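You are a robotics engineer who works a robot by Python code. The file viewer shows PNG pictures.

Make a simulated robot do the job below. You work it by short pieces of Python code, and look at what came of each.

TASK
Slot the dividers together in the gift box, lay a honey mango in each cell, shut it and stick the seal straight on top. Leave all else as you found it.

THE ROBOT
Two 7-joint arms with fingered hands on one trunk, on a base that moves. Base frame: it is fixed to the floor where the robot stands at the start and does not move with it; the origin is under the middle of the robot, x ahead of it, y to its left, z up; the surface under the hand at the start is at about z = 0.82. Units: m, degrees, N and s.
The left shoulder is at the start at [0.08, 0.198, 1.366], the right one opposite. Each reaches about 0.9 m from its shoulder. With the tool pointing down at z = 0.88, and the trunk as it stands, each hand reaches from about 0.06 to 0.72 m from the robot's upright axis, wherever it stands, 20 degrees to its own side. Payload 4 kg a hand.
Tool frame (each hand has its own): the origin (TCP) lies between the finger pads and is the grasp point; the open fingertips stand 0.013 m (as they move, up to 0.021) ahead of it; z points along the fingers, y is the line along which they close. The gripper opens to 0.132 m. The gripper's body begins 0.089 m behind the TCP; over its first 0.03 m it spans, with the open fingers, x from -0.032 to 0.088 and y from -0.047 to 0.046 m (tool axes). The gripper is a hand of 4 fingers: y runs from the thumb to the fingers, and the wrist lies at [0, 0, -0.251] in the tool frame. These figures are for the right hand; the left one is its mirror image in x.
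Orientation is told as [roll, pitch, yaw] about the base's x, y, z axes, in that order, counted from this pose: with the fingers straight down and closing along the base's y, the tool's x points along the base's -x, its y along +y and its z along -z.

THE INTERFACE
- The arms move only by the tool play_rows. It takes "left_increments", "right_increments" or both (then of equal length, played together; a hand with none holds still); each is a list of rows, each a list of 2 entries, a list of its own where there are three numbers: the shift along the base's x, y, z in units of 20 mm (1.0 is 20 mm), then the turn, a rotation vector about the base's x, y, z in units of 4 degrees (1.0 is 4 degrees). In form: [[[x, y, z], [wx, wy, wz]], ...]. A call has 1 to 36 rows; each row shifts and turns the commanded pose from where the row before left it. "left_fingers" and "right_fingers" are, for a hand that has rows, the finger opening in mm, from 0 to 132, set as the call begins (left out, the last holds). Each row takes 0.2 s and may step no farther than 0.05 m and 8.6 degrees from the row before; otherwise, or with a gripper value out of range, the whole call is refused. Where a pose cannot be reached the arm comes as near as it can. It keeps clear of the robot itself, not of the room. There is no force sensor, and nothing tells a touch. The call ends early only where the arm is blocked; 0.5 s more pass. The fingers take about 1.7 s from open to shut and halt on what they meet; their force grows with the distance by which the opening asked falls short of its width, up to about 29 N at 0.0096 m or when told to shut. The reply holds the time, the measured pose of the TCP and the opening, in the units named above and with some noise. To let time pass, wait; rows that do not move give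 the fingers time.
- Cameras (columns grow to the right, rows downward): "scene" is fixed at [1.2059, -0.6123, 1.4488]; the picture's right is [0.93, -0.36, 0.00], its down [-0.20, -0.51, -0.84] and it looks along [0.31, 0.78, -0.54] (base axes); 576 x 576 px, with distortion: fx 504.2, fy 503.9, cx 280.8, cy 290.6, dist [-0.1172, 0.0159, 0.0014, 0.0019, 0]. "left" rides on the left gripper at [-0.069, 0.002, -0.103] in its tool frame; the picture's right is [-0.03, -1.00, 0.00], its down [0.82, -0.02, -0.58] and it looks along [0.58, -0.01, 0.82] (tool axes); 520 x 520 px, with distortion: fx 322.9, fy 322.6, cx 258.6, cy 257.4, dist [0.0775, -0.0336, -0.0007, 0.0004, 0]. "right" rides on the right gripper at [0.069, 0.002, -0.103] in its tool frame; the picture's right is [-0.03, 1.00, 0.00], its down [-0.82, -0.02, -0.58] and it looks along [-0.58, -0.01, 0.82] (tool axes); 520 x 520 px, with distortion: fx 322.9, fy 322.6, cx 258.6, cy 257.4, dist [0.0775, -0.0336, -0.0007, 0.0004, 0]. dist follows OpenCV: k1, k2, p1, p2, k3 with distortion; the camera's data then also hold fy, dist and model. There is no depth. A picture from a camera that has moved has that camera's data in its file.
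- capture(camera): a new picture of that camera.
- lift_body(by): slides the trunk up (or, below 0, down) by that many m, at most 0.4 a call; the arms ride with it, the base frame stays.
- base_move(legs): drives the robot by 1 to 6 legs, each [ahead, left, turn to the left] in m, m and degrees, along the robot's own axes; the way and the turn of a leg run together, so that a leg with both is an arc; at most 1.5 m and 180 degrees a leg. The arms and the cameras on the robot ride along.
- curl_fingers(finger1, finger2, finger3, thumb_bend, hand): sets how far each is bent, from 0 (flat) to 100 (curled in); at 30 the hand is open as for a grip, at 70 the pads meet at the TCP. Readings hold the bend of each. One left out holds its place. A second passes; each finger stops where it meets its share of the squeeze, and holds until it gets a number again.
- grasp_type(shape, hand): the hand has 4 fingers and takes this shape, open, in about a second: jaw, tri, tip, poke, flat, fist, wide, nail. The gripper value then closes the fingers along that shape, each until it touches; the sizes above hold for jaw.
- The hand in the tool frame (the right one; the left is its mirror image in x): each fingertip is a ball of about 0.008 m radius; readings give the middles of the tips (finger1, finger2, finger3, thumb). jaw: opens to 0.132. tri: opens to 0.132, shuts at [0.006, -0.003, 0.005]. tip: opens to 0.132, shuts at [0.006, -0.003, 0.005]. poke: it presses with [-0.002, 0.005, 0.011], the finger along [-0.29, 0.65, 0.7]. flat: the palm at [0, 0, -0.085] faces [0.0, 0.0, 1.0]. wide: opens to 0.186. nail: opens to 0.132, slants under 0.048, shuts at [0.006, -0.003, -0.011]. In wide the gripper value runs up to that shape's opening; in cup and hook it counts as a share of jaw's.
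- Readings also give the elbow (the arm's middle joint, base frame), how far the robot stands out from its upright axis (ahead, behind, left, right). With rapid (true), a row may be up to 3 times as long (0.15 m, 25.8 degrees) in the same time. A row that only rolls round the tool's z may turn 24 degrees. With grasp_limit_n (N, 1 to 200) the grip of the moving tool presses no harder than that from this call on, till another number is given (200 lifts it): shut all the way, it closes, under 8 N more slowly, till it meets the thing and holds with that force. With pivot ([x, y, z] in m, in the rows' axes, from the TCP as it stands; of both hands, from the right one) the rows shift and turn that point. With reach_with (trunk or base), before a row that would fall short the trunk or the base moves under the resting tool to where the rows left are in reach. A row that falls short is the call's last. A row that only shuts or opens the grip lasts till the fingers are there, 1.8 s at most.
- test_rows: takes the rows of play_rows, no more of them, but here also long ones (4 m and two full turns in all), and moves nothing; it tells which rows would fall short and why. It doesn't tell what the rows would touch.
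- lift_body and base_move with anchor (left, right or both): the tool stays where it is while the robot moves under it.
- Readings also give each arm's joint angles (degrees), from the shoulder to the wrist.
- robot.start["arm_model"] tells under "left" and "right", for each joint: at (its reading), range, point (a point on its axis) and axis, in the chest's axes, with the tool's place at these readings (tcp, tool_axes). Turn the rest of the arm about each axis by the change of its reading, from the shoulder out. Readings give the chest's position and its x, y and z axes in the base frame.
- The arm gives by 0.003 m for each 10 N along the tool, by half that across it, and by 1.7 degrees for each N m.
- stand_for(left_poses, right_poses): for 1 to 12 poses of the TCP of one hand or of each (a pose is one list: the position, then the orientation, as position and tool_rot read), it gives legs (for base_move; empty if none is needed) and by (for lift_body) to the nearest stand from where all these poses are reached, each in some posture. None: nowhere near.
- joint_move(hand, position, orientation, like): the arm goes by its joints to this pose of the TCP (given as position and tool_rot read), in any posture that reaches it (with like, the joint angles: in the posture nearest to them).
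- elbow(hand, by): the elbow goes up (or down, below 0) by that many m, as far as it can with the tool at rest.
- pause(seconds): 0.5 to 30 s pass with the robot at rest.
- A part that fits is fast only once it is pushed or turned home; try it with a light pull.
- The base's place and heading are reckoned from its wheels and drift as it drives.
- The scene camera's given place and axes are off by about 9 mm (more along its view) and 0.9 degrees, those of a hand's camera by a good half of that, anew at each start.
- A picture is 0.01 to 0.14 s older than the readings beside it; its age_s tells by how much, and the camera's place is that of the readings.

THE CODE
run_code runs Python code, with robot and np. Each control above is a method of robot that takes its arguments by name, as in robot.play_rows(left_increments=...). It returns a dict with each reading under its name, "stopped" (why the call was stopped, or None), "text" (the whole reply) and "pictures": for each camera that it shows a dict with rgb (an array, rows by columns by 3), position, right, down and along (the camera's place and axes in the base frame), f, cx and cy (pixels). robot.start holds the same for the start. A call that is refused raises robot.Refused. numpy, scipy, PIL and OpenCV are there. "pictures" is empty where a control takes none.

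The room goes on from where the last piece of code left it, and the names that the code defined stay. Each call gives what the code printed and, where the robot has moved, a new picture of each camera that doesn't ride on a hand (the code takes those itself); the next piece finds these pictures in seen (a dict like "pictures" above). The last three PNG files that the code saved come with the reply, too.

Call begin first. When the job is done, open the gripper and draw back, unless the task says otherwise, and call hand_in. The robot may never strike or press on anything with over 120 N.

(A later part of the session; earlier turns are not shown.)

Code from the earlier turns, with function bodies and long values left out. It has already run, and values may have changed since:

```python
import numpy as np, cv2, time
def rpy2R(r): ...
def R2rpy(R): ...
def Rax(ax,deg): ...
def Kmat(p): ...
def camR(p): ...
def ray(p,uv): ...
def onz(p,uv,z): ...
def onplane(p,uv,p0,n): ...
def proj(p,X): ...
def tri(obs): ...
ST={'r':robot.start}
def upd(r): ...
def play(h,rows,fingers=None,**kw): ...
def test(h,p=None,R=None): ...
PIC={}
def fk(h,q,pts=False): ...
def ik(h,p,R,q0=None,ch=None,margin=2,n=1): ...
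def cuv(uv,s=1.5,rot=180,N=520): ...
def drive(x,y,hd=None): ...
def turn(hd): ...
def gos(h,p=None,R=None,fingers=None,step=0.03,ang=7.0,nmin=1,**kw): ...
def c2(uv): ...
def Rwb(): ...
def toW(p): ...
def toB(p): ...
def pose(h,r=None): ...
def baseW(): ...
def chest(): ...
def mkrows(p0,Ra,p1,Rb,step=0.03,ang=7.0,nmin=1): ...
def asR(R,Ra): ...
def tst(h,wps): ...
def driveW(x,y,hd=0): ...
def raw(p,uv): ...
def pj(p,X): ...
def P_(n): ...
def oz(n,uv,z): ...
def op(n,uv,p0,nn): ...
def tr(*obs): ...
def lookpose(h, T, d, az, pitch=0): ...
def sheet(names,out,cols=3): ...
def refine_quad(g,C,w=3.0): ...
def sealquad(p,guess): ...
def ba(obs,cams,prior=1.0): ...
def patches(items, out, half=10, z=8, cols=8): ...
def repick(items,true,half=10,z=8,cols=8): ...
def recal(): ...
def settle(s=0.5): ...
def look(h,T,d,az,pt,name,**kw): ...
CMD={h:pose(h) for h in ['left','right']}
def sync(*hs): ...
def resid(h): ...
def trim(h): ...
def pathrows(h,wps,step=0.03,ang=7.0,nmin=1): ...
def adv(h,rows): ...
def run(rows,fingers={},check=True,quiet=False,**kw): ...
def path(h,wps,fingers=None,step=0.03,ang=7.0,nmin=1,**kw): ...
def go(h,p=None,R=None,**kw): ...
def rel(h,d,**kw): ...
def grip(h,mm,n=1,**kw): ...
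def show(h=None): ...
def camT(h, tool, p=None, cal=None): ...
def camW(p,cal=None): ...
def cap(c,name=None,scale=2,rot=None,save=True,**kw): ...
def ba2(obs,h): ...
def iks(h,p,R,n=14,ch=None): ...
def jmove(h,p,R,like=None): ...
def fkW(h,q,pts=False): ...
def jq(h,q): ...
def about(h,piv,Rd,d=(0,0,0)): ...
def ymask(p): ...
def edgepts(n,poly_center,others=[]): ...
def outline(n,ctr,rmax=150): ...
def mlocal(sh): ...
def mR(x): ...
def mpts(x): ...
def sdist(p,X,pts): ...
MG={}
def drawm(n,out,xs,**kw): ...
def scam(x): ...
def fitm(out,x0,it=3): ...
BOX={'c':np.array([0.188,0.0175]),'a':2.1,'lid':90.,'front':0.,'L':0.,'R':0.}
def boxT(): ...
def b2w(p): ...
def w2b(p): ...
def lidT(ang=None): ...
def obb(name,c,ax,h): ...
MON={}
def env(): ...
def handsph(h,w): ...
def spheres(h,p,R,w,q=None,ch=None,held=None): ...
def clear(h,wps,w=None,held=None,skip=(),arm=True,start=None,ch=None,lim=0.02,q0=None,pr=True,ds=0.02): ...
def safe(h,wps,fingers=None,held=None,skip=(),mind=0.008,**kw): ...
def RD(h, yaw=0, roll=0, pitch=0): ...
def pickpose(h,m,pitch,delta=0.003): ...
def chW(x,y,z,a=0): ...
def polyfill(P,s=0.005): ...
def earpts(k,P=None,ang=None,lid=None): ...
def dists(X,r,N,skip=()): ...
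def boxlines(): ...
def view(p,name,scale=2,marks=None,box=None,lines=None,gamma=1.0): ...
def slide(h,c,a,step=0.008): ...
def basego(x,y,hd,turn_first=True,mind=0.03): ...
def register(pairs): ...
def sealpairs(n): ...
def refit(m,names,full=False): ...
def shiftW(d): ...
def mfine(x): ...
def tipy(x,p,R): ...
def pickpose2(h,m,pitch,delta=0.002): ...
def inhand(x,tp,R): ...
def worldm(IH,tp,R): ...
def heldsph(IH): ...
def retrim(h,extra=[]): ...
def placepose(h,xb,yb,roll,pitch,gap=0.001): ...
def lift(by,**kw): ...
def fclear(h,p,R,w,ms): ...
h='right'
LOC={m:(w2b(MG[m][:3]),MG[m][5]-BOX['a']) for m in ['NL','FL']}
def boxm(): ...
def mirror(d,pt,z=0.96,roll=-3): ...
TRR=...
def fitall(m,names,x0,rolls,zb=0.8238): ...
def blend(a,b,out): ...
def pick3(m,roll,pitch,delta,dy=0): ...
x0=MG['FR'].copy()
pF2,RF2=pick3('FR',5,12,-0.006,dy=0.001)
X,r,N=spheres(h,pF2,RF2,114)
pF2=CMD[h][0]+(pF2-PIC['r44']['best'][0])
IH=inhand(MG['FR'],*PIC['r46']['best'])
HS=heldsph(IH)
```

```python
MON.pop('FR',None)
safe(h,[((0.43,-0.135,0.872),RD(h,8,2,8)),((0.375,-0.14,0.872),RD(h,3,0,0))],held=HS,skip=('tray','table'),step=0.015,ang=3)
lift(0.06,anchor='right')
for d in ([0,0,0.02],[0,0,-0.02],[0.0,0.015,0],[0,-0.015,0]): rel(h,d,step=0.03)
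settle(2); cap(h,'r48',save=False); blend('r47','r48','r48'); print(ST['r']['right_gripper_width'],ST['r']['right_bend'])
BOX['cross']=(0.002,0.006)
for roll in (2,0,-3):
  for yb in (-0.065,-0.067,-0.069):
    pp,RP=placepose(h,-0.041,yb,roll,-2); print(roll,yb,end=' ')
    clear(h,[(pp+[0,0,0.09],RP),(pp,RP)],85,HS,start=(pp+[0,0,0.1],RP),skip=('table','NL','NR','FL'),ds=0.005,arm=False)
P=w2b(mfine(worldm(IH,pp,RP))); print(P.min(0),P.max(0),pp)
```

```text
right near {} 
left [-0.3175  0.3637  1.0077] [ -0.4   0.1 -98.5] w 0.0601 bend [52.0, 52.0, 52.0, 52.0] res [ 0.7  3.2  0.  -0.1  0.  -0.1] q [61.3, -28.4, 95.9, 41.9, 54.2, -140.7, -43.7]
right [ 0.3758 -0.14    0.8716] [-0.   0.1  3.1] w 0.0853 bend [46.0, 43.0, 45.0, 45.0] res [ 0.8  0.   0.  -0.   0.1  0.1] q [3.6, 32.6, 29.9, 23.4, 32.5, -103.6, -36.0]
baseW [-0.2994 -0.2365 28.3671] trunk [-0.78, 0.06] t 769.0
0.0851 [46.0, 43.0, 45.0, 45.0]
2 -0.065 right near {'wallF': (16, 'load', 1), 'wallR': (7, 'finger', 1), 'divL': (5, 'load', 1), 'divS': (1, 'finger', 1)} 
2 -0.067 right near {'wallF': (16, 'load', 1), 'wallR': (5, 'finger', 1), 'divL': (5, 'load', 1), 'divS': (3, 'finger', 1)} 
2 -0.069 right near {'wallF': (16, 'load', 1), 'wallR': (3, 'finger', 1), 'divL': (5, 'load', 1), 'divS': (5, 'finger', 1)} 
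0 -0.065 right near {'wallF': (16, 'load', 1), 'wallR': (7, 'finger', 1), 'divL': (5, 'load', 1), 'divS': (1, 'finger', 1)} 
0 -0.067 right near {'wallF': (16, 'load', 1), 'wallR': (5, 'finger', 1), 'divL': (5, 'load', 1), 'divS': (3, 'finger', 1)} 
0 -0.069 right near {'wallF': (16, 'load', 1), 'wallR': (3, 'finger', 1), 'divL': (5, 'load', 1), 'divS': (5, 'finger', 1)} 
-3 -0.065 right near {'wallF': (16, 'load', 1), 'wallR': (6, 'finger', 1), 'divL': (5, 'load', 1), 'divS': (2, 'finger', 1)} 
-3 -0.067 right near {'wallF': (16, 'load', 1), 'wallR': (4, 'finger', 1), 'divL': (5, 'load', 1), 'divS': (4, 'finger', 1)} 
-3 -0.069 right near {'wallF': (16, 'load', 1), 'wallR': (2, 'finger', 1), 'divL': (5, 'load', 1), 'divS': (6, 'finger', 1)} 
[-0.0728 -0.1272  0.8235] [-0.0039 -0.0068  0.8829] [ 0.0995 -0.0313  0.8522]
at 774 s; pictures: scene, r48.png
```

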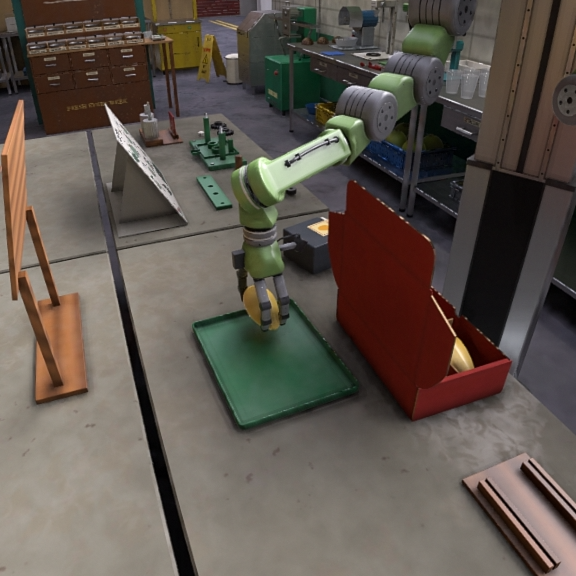

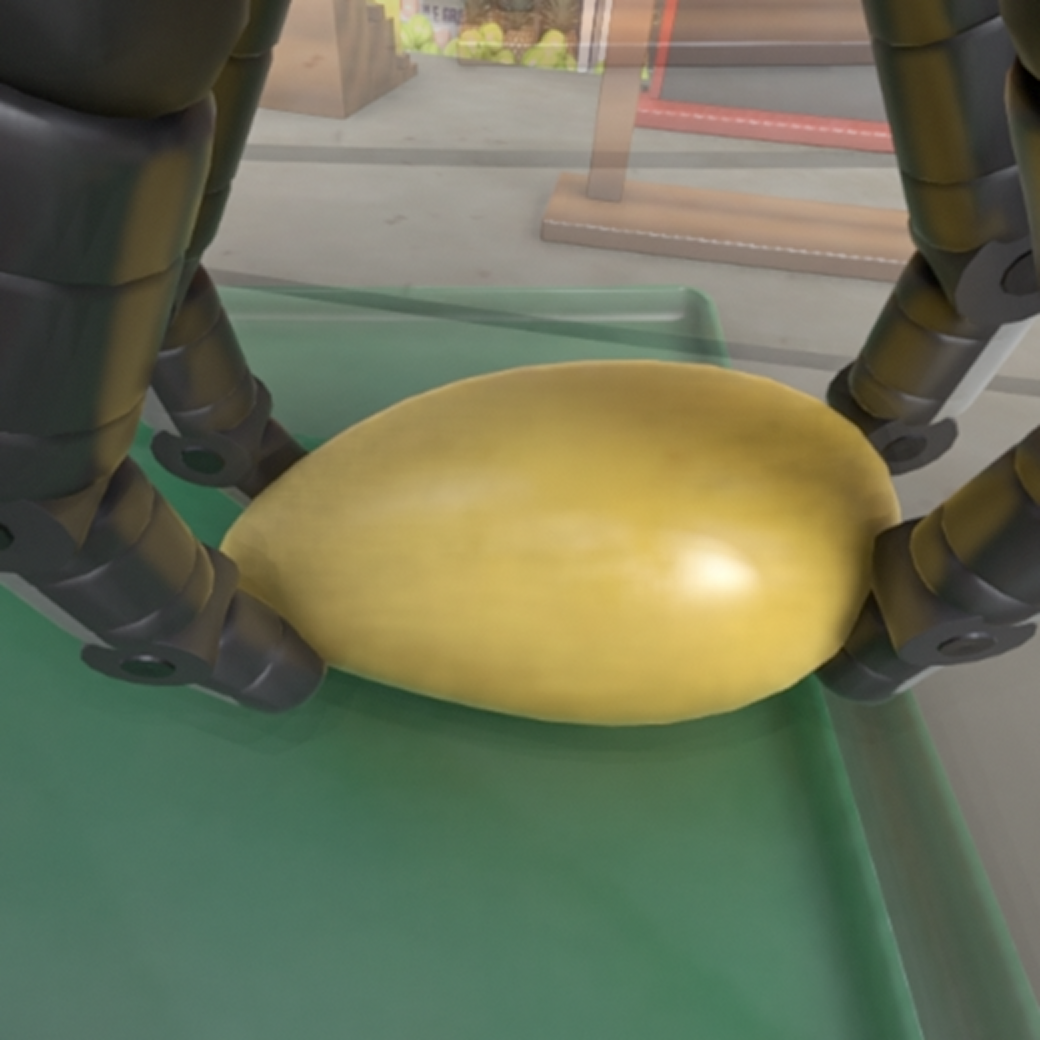

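```python
lift(0.023)
pp,RP=placepose(h,-0.0415,-0.0678,2,-2); ph=pp+[0,0,0.09]
pu=CMD[h][0].copy(); pu[2]=0.96
W2=[(pu,CMD[h][1]),((0.345,-0.22,0.96),RD(h,2,-2,-3))]+TRR[1:]+[(ph,RP)]
print(tst(h,W2)); safe(h,W2,held=HS,skip=('tray','table'),step=0.018,ang=4); settle(); show('right')
cap(h,'r49',lines=boxlines(),gamma=0.75);
```

```text
left [-0.3175  0.3635  1.0301] [ -0.4  -0.  -98.4] w 0.0601 bend [52.0, 52.0, 52.0, 52.0] res [ 0.8  2.9  0.  -0.2  0.   0. ] q [61.4, -28.6, 95.5, 42.0, 53.5, -139.7, -44.5]
right [ 0.3742 -0.1416  0.896 ] [-0.   0.1  3.1] w 0.0851 bend [46.0, 43.0, 45.0, 45.0] res [-0.8 -1.6  0.  -0.   0.1  0.1] q [3.7, 32.9, 29.7, 22.4, 32.0, -102.6, -36.5]
baseW [-0.2994 -0.2365 28.3671] trunk [-0.809, 0.031] t 775.5
every row is in reach
right near {} 
right [ 0.0995 -0.0298  0.9427] [-1.9  2.2 -1.3] w 0.085 bend [46.0, 43.0, 45.0, 45.0] res [ 0.5 -0.1  1.1  0.1  0.2  0.3] q [-27.1, -15.3, 75.9, 39.1, 46.6, -128.2, 12.7]
at 784 s; pictures: scene, r49.png
```

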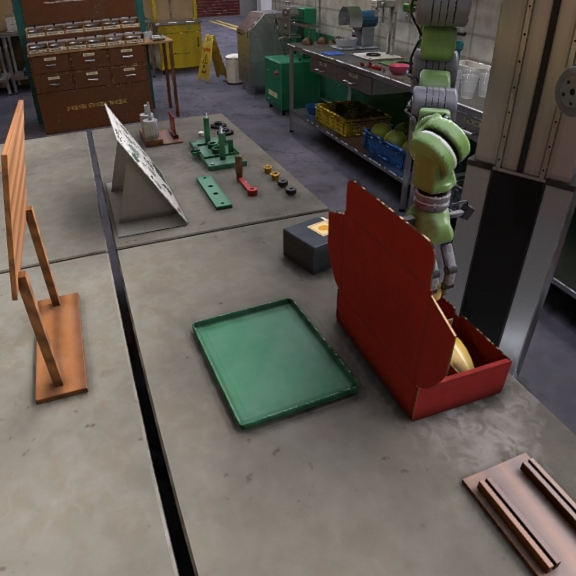

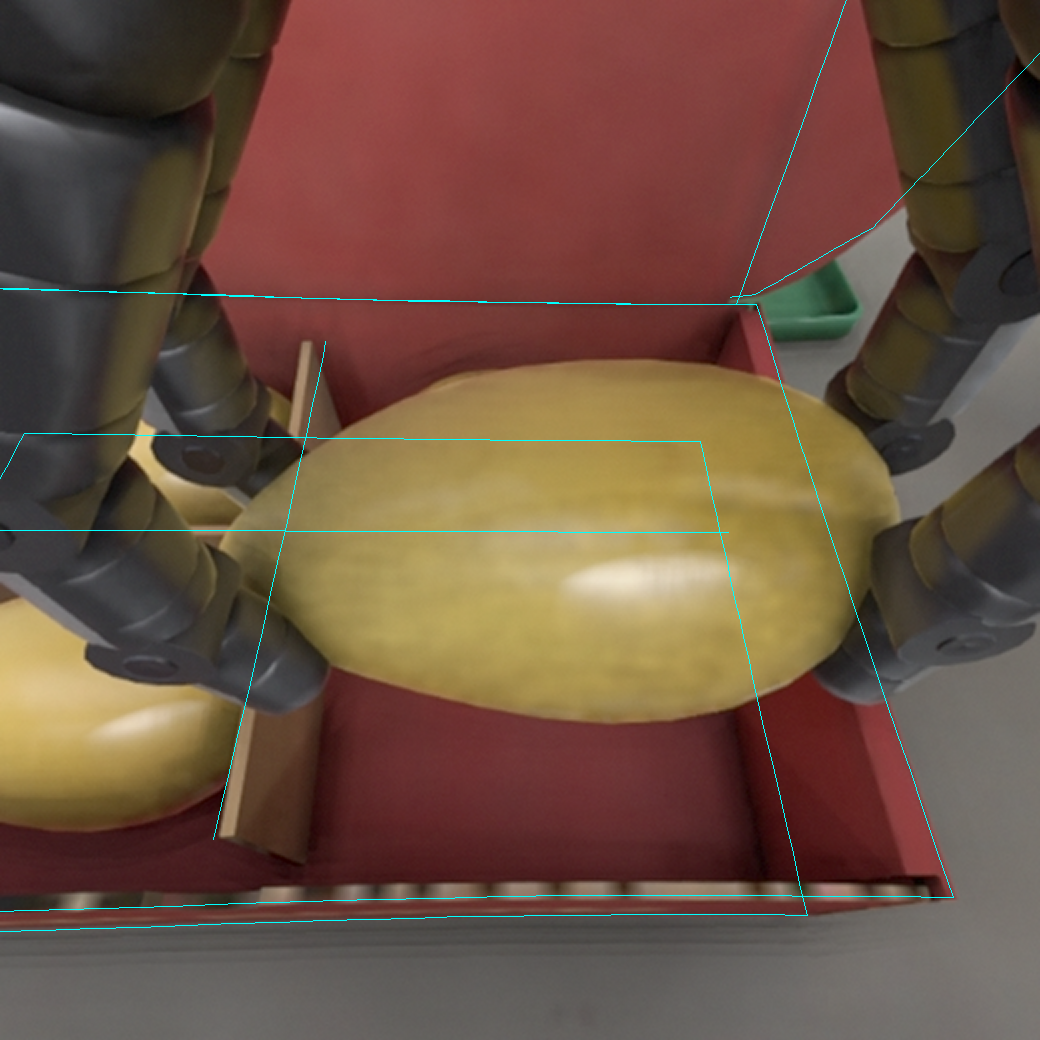

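```python
pp=pp+[0,-0.0008,0]
path(h,[(pp+[0,0,0.06],RP),(pp+[0,0,0.022],RP)],step=0.005); settle(); cap(h,'r50',lines=boxlines(),gamma=0.75)
go(h,pp+[0,0,-0.0015],RP,step=0.003); settle(); show('right'); cap(h,'r51',lines=boxlines(),gamma=0.75);
```

```text
right [ 0.0996 -0.0318  0.8519] [-1.9  2.1 -1.3] w 0.0849 bend [46.0, 43.0, 45.0, 45.0] res [ 0.6 -1.3  1.8  0.1  0.1  0.3] q [-27.1, -10.3, 60.5, 38.5, 37.0, -111.4, 2.9]
at 791 s; pictures: scene, r50.png, r51.png
```

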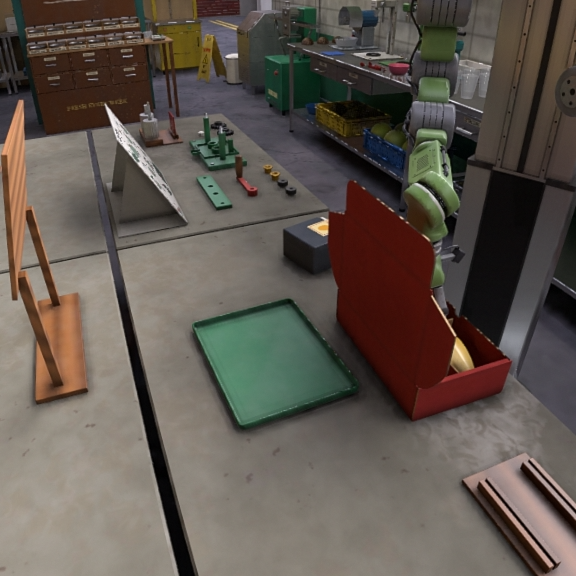

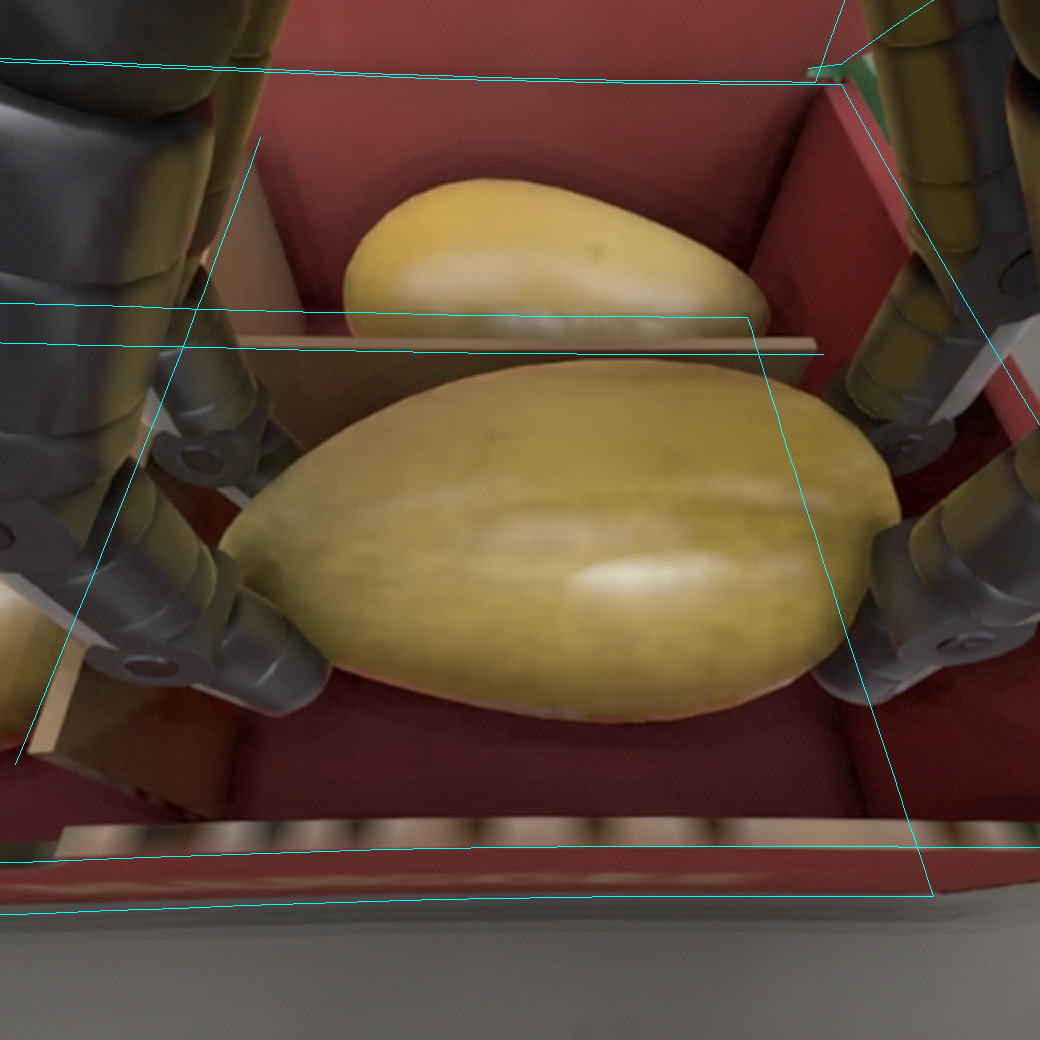

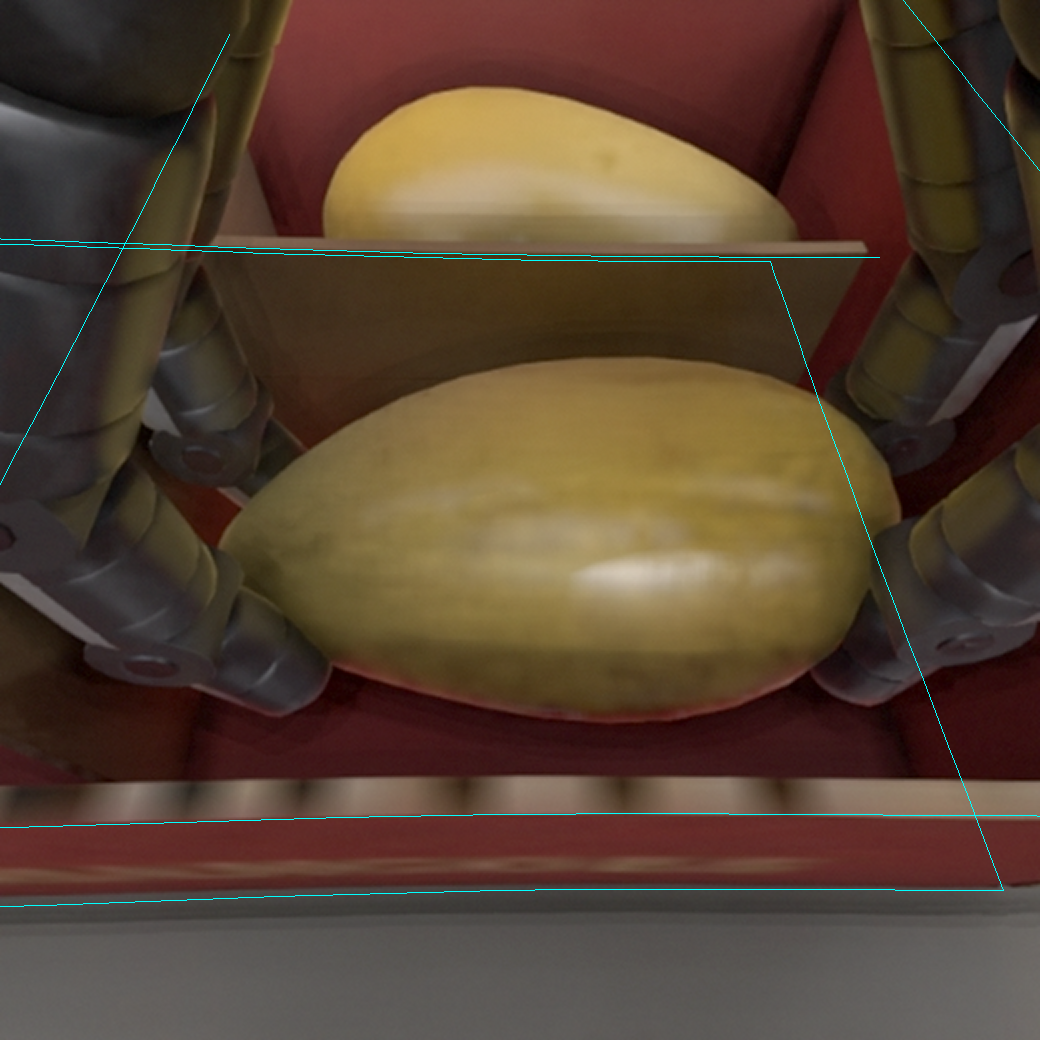

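```python
for w in (92,99):
    grip(h,w); settle(); print(w,ST['r']['right_gripper_width'],ST['r']['right_bend'])
cap(h,'r52',gamma=0.75)
rel(h,[0,0,0.012],step=0.002); settle(); cap(h,'r53',gamma=0.75)
rel(h,[0,0,0.012],step=0.002); settle(); cap(h,'r54',gamma=0.75); show('right')
```

```text
92 0.0925 [44.0, 41.0, 43.0, 42.0]
99 0.0997 [40.0, 38.0, 41.0, 40.0]
right [ 0.0985 -0.0294  0.8749] [-1.9  2.3 -1.1] w 0.1013 bend [40.0, 38.0, 39.0, 39.0] res [-0.5  1.   0.8  0.1  0.3  0.5] q [-27.1, -12.1, 64.7, 39.0, 39.2, -115.6, 5.1]
at 799 s; pictures: scene, r52.png, r53.png, r54.png
```

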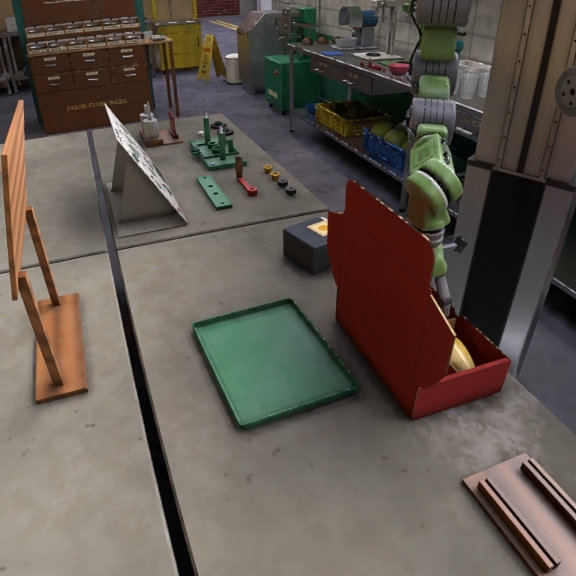

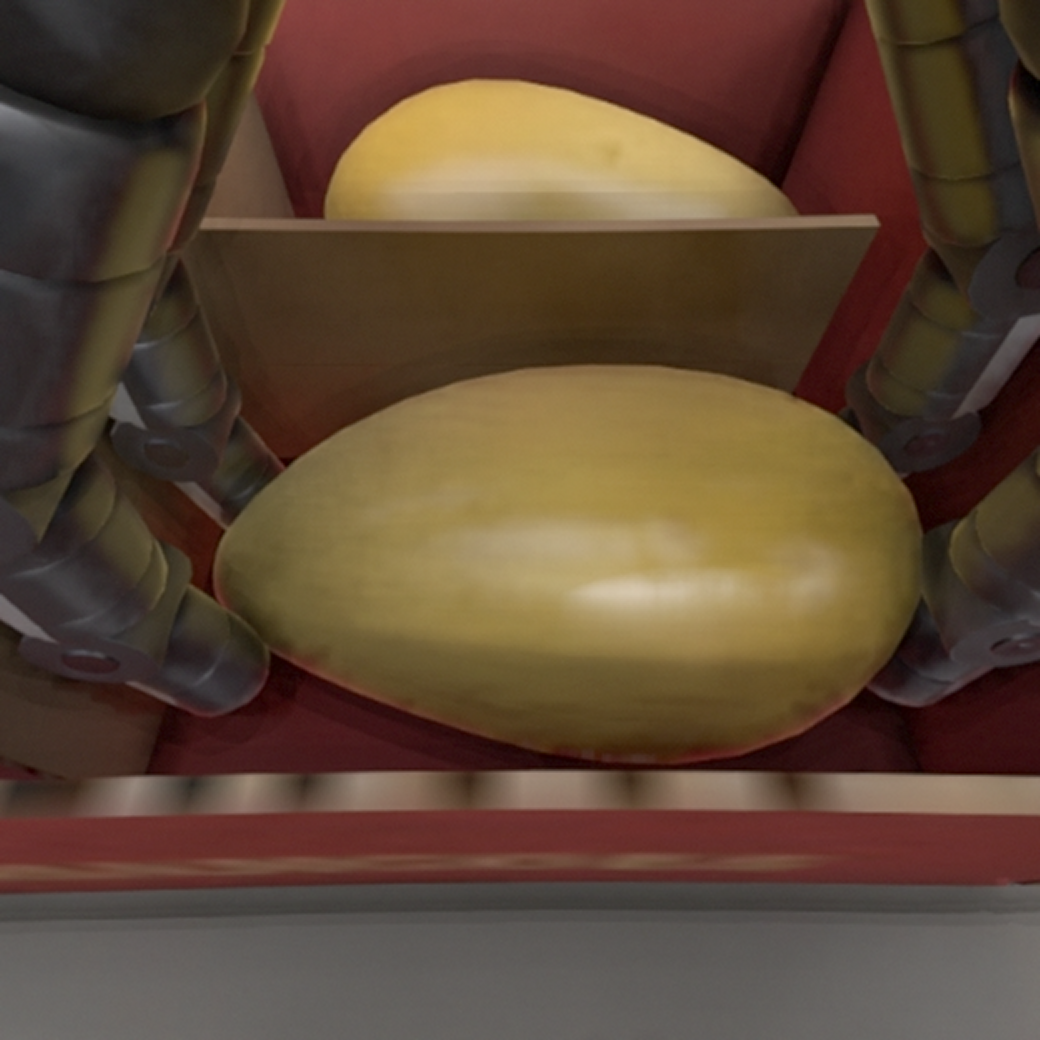

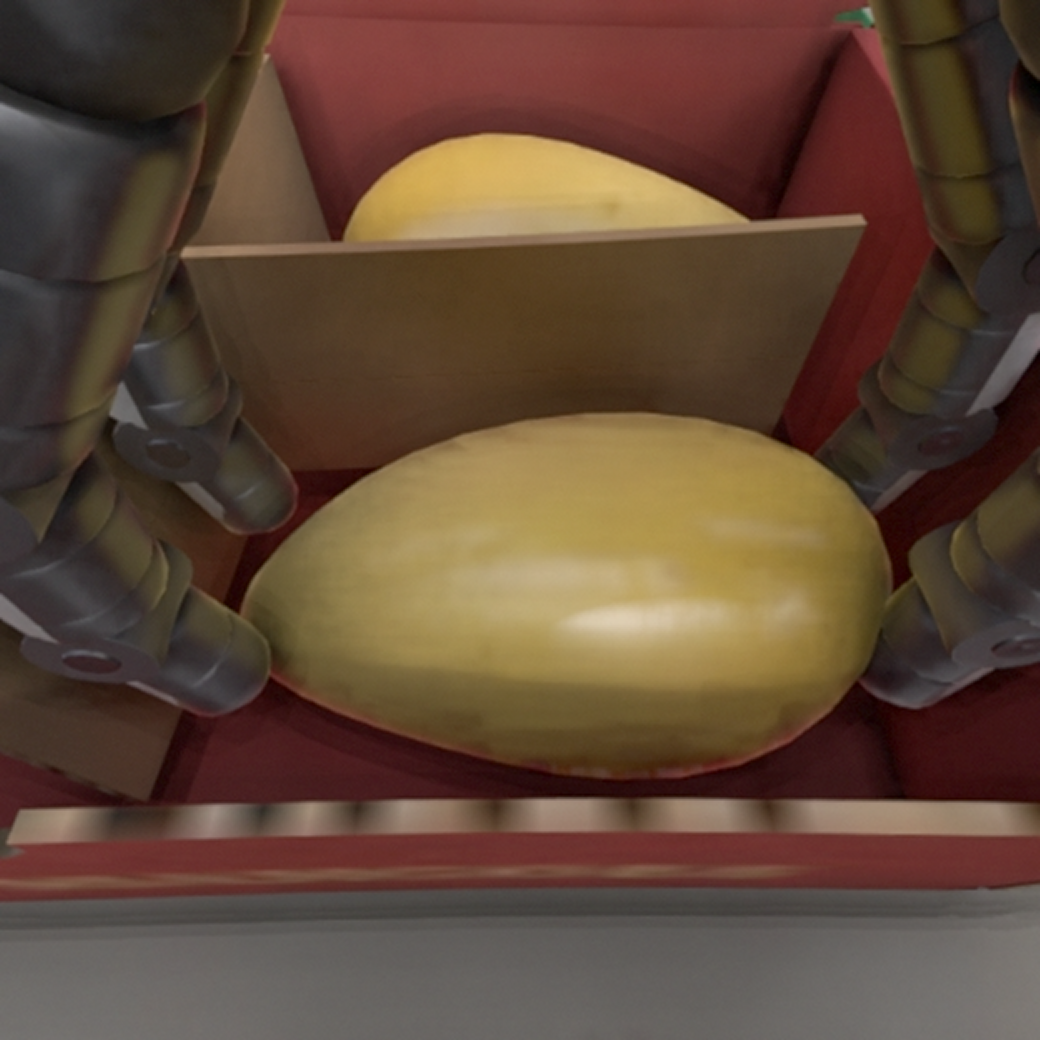

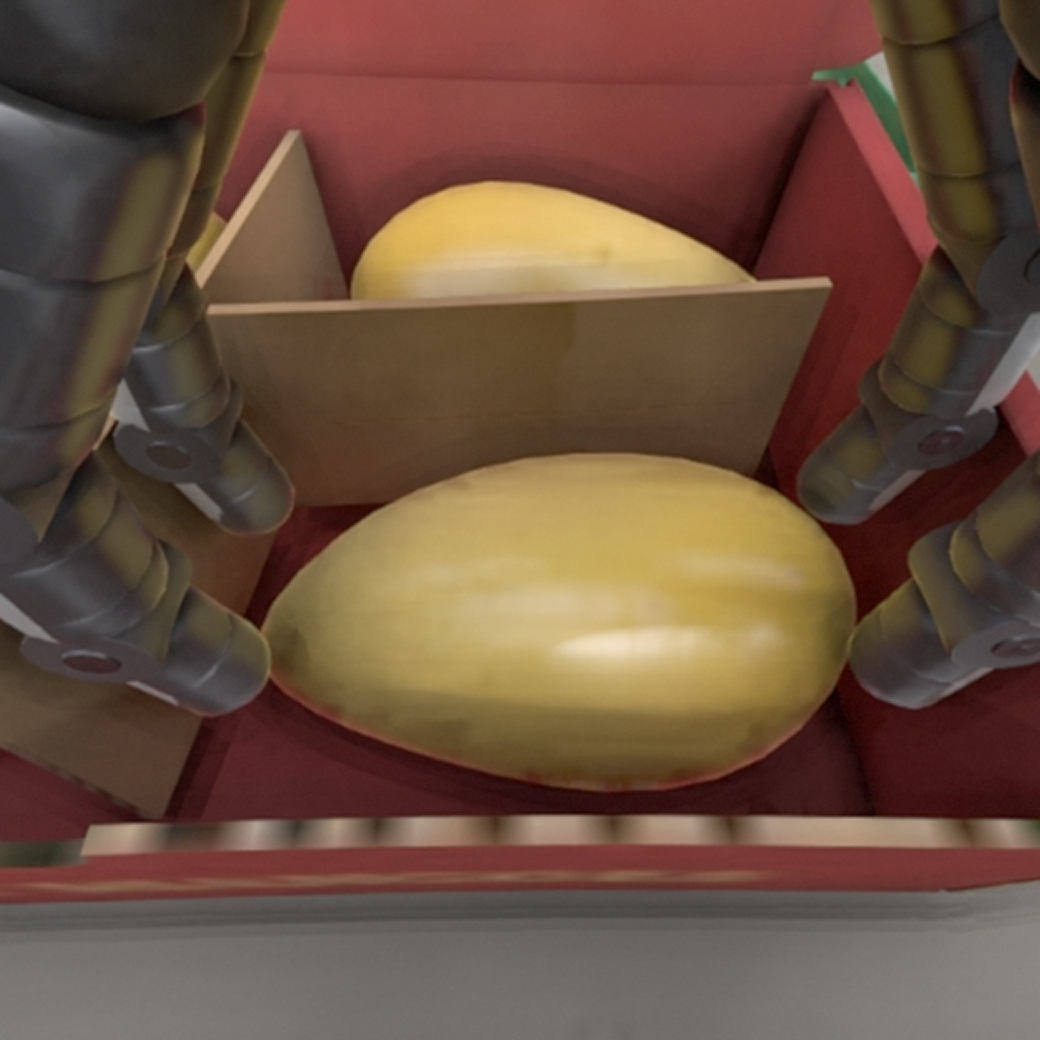

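```python
grip(h,86); settle(1.0); cap(h,'r55',gamma=0.75)
rel(h,[0,0,0.03],step=0.005); rel(h,[0,0,0.04],step=0.012); safe(h,[((0.115,0.03,0.975),RD(h,-1.5))]); grip(h,132); settle(); show('right'); cap(h,'r56',lines=boxlines(),gamma=0.75);
```

```text
right near {} 
right [0.1162 0.0301 0.9757] [ 0.1  0.3 -1.4] w 0.132 bend [30.0, 30.0, 30.0, 30.0] res [1.2 0.1 0.7 0.1 0.3 0.1] q [-29.8, -0.8, 71.5, 29.7, 44.2, -125.2, 13.4]
at 807 s; pictures: scene, r55.png, r56.png
```

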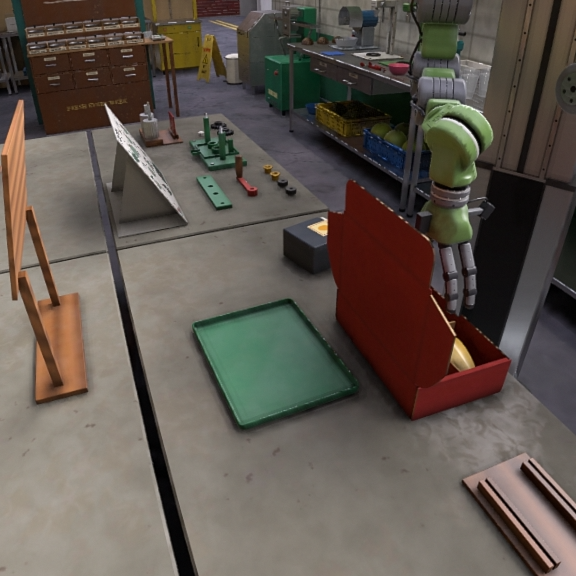

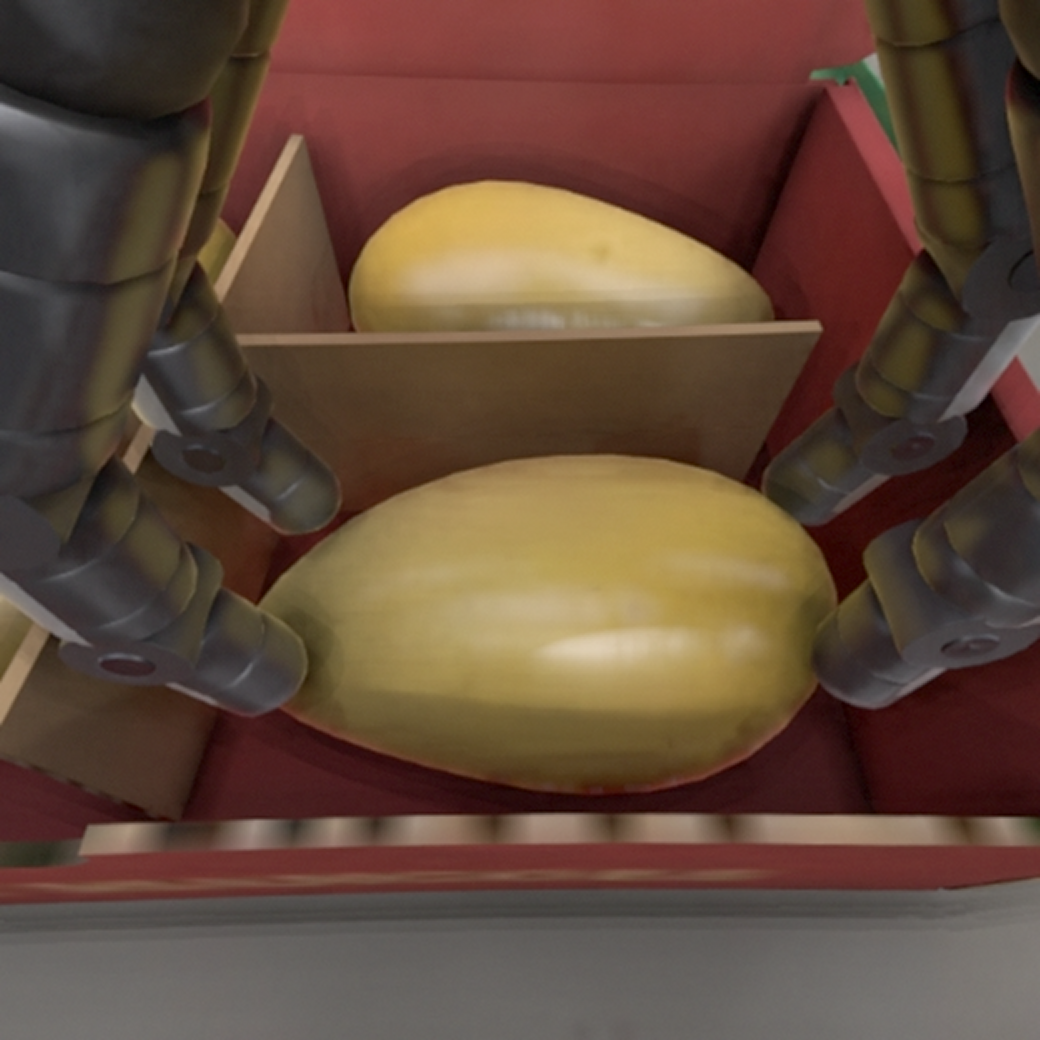

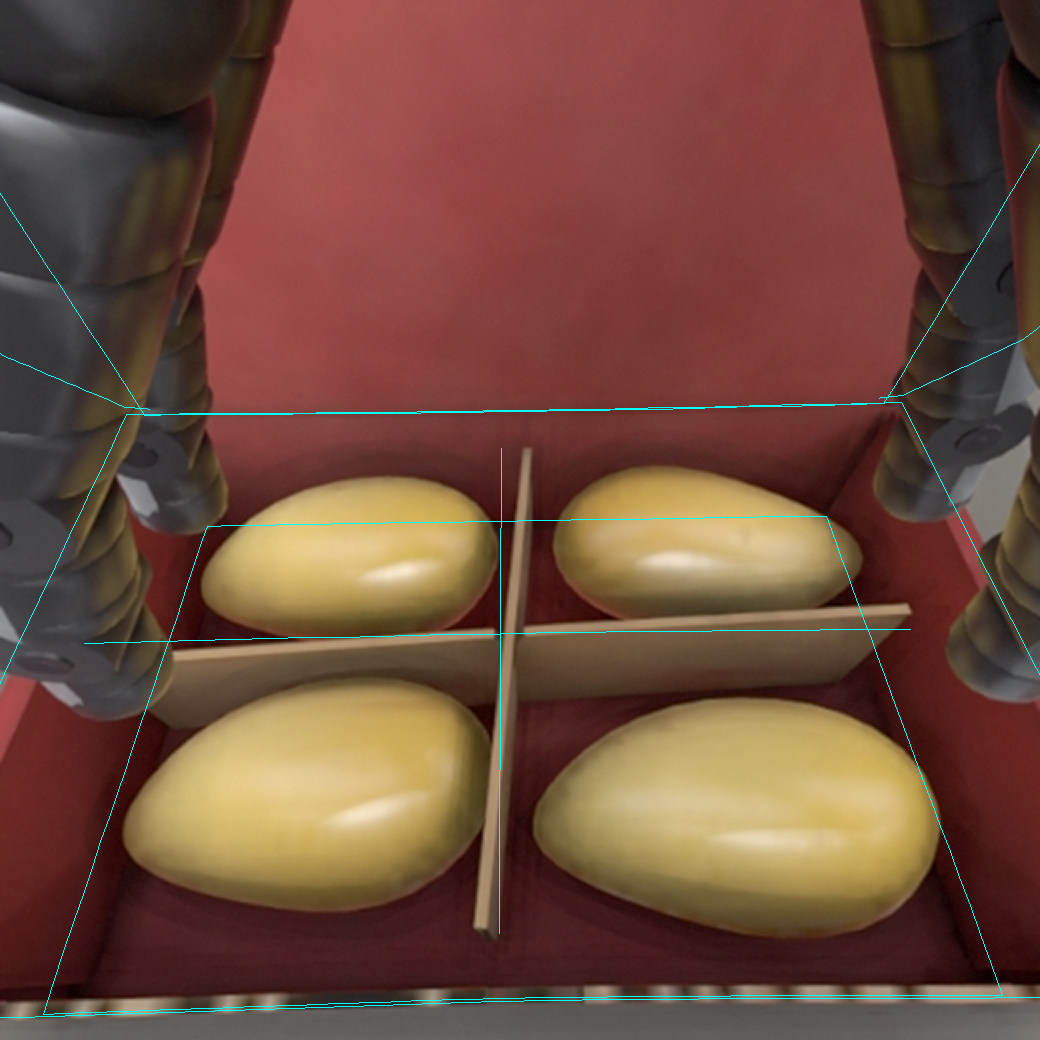

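```python
safe(h,[((0.105,0.085,0.975),RD(h,-1.5,0,0))]); settle(); cap(h,'r57',gamma=0.75)
safe(h,[((0.115,-0.02,0.975),RD(h,-1.5,0,0))]); settle(); cap(h,'r58',gamma=0.75); view(PIC['r56'],'r56',gamma=0.75);
```

```text
right near {} 
right near {}
at 810 s; pictures: scene, r57.png, r58.png, r56.png
```

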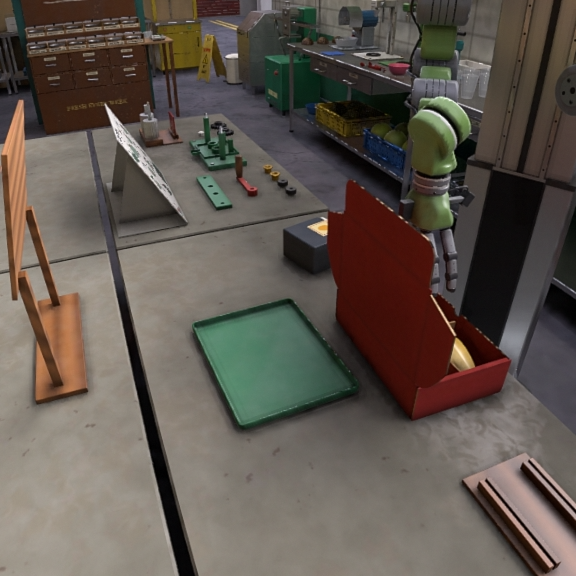

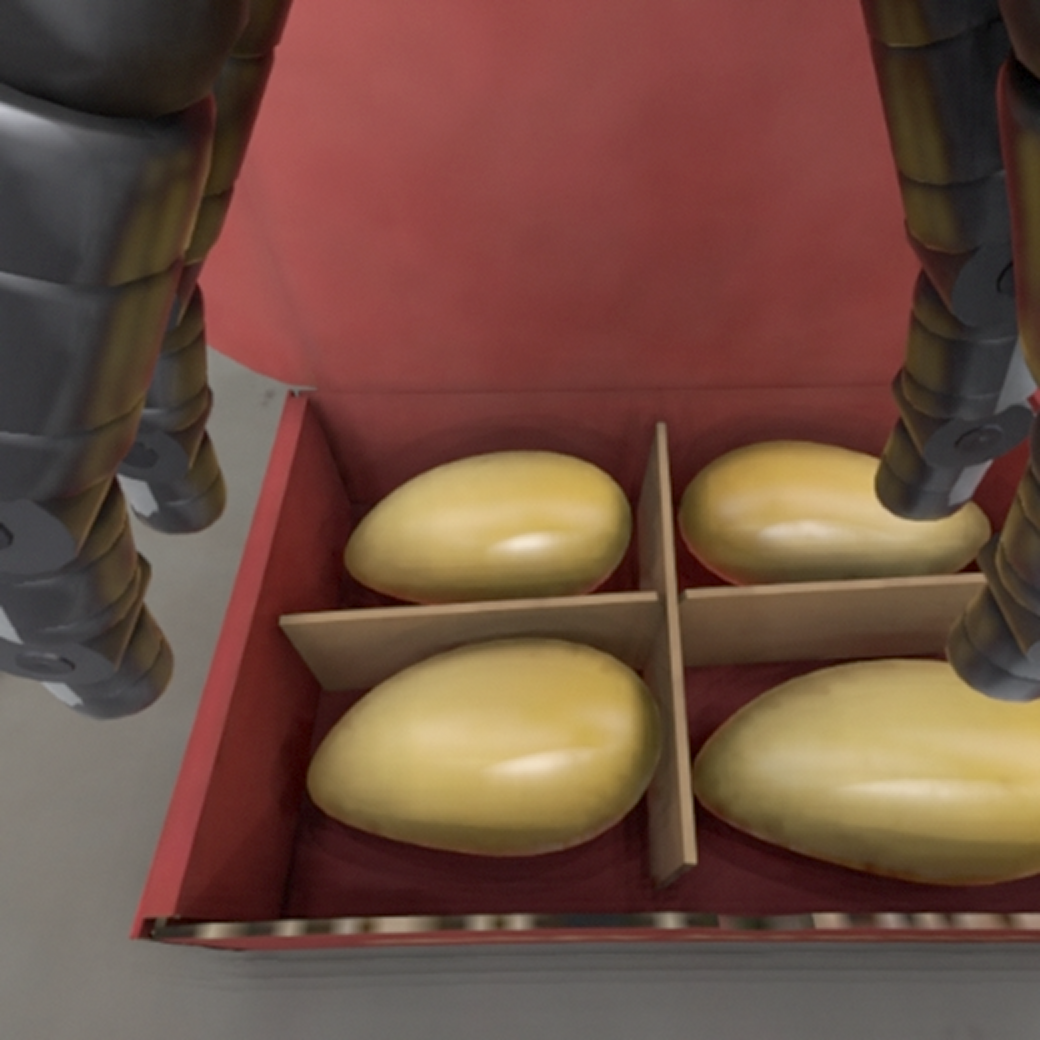

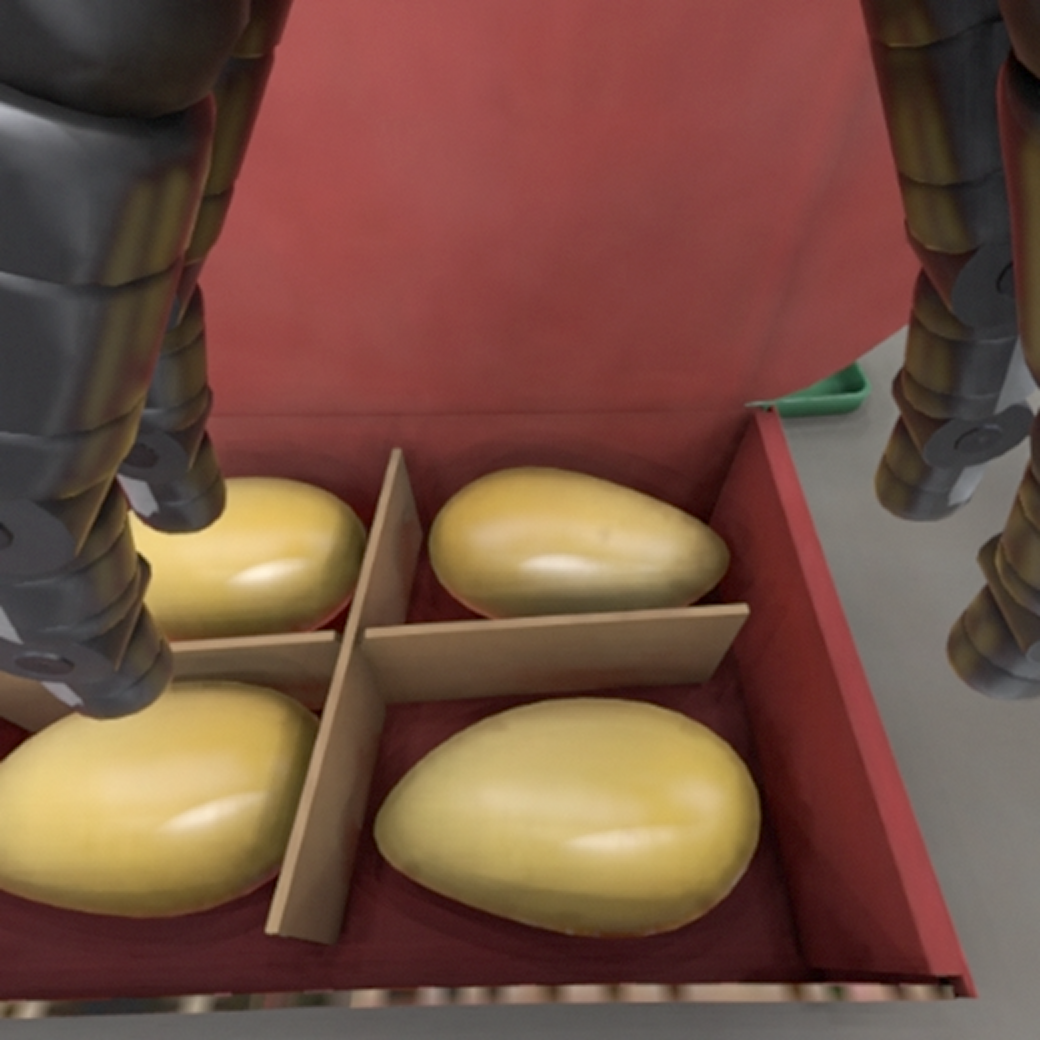

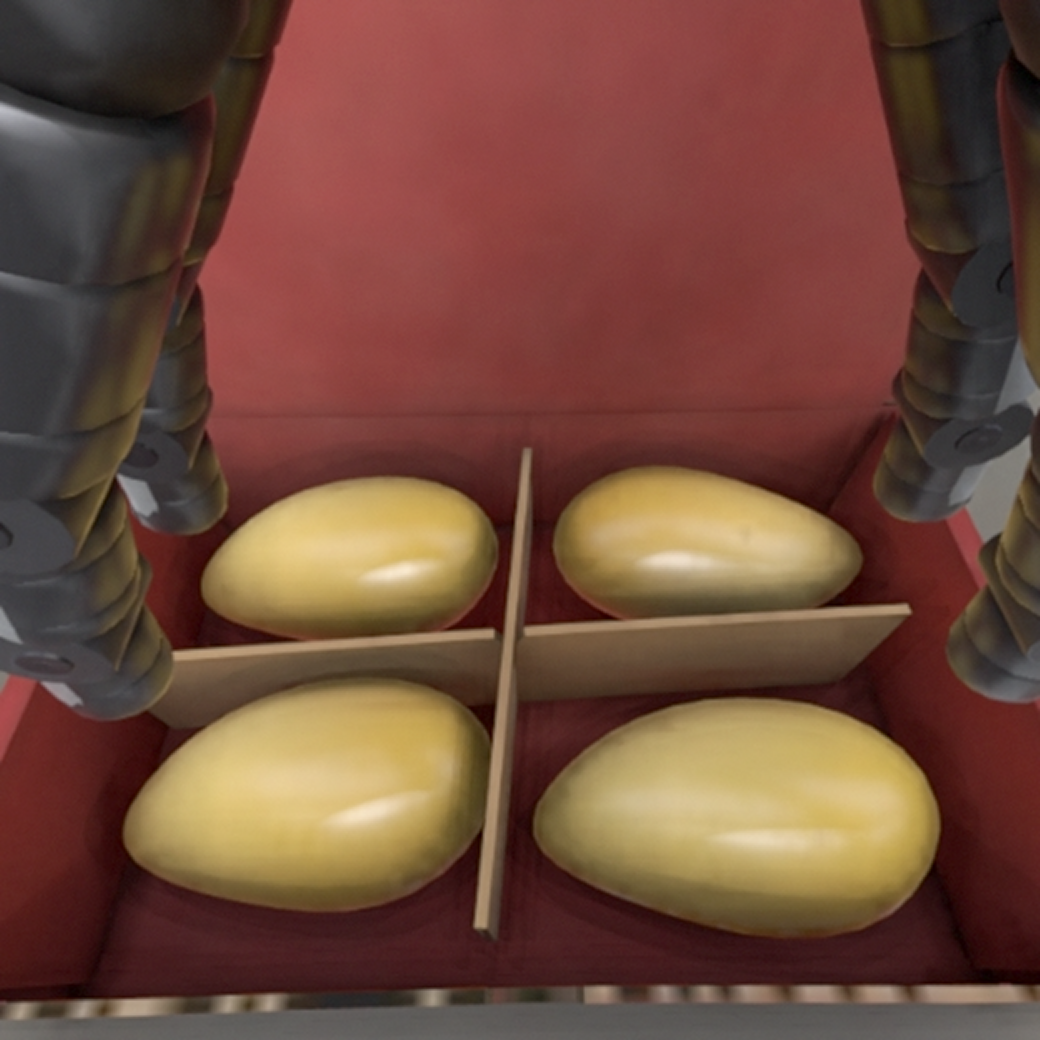

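```python
def fitbox(pairs):
    A=np.array([b[:2] for a,b in pairs]); B=np.array([a[:2] for a,b in pairs]); a0,b0=A.mean(0),B.mean(0); H=(A-a0).T@(B-b0)
    th=np.degrees(np.arctan2(H[0,1]-H[1,0],H[0,0]+H[1,1])); Rd=Rax([0,0,1],th)[:2,:2]; c=b0-Rd@a0
    print('box',c,round(th,2),'res',np.round(1000*(A@Rd.T+c-B).T,1)); return c,th
c,a=fitbox([(oz('r57',(289,391),.894),(0.0915,0.148)),(oz('r57',(131,938),.894),(-0.0915,0.148)),(oz('r58',(777,406),.894),(0.0915,-0.148)),(oz('r58',(976,996),.894),(-0.0915,-0.148))])
BOX.update(c=c,a=a)
for nm,obs in [('Sfar',[('r57',(661,424)),('r56',(527,450)),('r58',(397,450))]),('Snear',[('r57',(689,863)),('r56',(481,928)),('r58',(272,931))]),('Lright',[('r56',(909,608)),('r58',(748,607))]),('slotR',[('r57',(685,594)),('r56',(523,630)),('r58',(366,632))]),('slotL',[('r57',(656,595)),('r56',(494,633)),('r58',(334,635))])]:
    X,e=tri([(PIC[n],raw(PIC[n],uv)) for n,uv in obs]); print(nm,w2b(X),e)
print('Lleft',w2b(oz('r57',(281,620),.8825)))
x0=MG['FR'].copy(); x0[:3]=b2w([-0.04,-0.069,0.852]); x0[3:6]=[10,-6,-91]; MG['FR']=x0
sh=[0.0608,0.0332,0.0285,0.22,0,-0.001,-0.001]
for m,ns in [('NL',['r56','r57']),('FL',['r56','r57']),('NR',['r56','r58']),('FR',['r56','r58'])]:
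    x0=MG[m].copy(); x0[6:]=sh; MG[m]=fitall(m,ns,x0,(x0[3],),zb=0.8225); P=w2b(mfine(MG[m])); print(m,P.min(0),P.max(0))
    LOC[m]=(w2b(MG[m][:3]),MG[m][5]-BOX['a'])
boxm(); drawm('r56','r56',list(MG.values()),gamma=0.75)
```

```text
box [0.1431 0.0339] -1.72 res [[ 0.6 -0.1  0.1 -0.6]
 [ 0.3  0.1  0.4 -0.8]]
Sfar [ 0.0789 -0.0011  0.885 ] [0.0001, 0.0006, 0.0005]
Snear [-0.0776  0.0134  0.8843] [0.0002, 0.0008, 0.0007]
Lright [ 0.0073 -0.1216  0.887 ] [0.0007, 0.0007]
slotR [0.0019 0.0015 0.8842] [0.0001, 0.0004, 0.0005]
slotL [0.0009 0.0111 0.8849] [0.0002, 0.0006, 0.0004]
Lleft [-0.0047  0.1354  0.8825]
29.864727188890374 3.45 [  0.1069   0.104    0.8551  46.988   -6.1204 -87.8409   0.0612   0.0339   0.0302   0.2194  -0.0613  -0.0051  -0.0004]
NL [-0.0703  0.0075  0.823 ] [-0.005   0.1291  0.8892]
41.345096866340064 2.49 [  0.1913   0.1043   0.855   69.8506 -11.2196 -90.2004   0.0605   0.0331   0.0287   0.2149  -0.0005  -0.0028  -0.0012]
FL [0.0165 0.0114 0.8225] [0.0763 0.1308 0.891 ]
-4.124827758894207 2.7 [ 0.1936 -0.0396  0.8512 -5.9692 -0.9223 82.3467  0.0601  0.0328  0.0283  0.2376 -0.0106  0.001   0.0029]
NR [ 0.0201 -0.1317  0.8224] [ 0.0878 -0.012   0.8807]
10.0 2.14 [  0.0967  -0.024    0.8507   4.6734 -12.4439 -92.5368   0.0612   0.0325   0.0282   0.2205  -0.025   -0.0009   0.0013]
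FR [-0.078  -0.1192  0.8223] [-0.0116  0.0008  0.884 ]
at 810 s; pictures: r56.png
```

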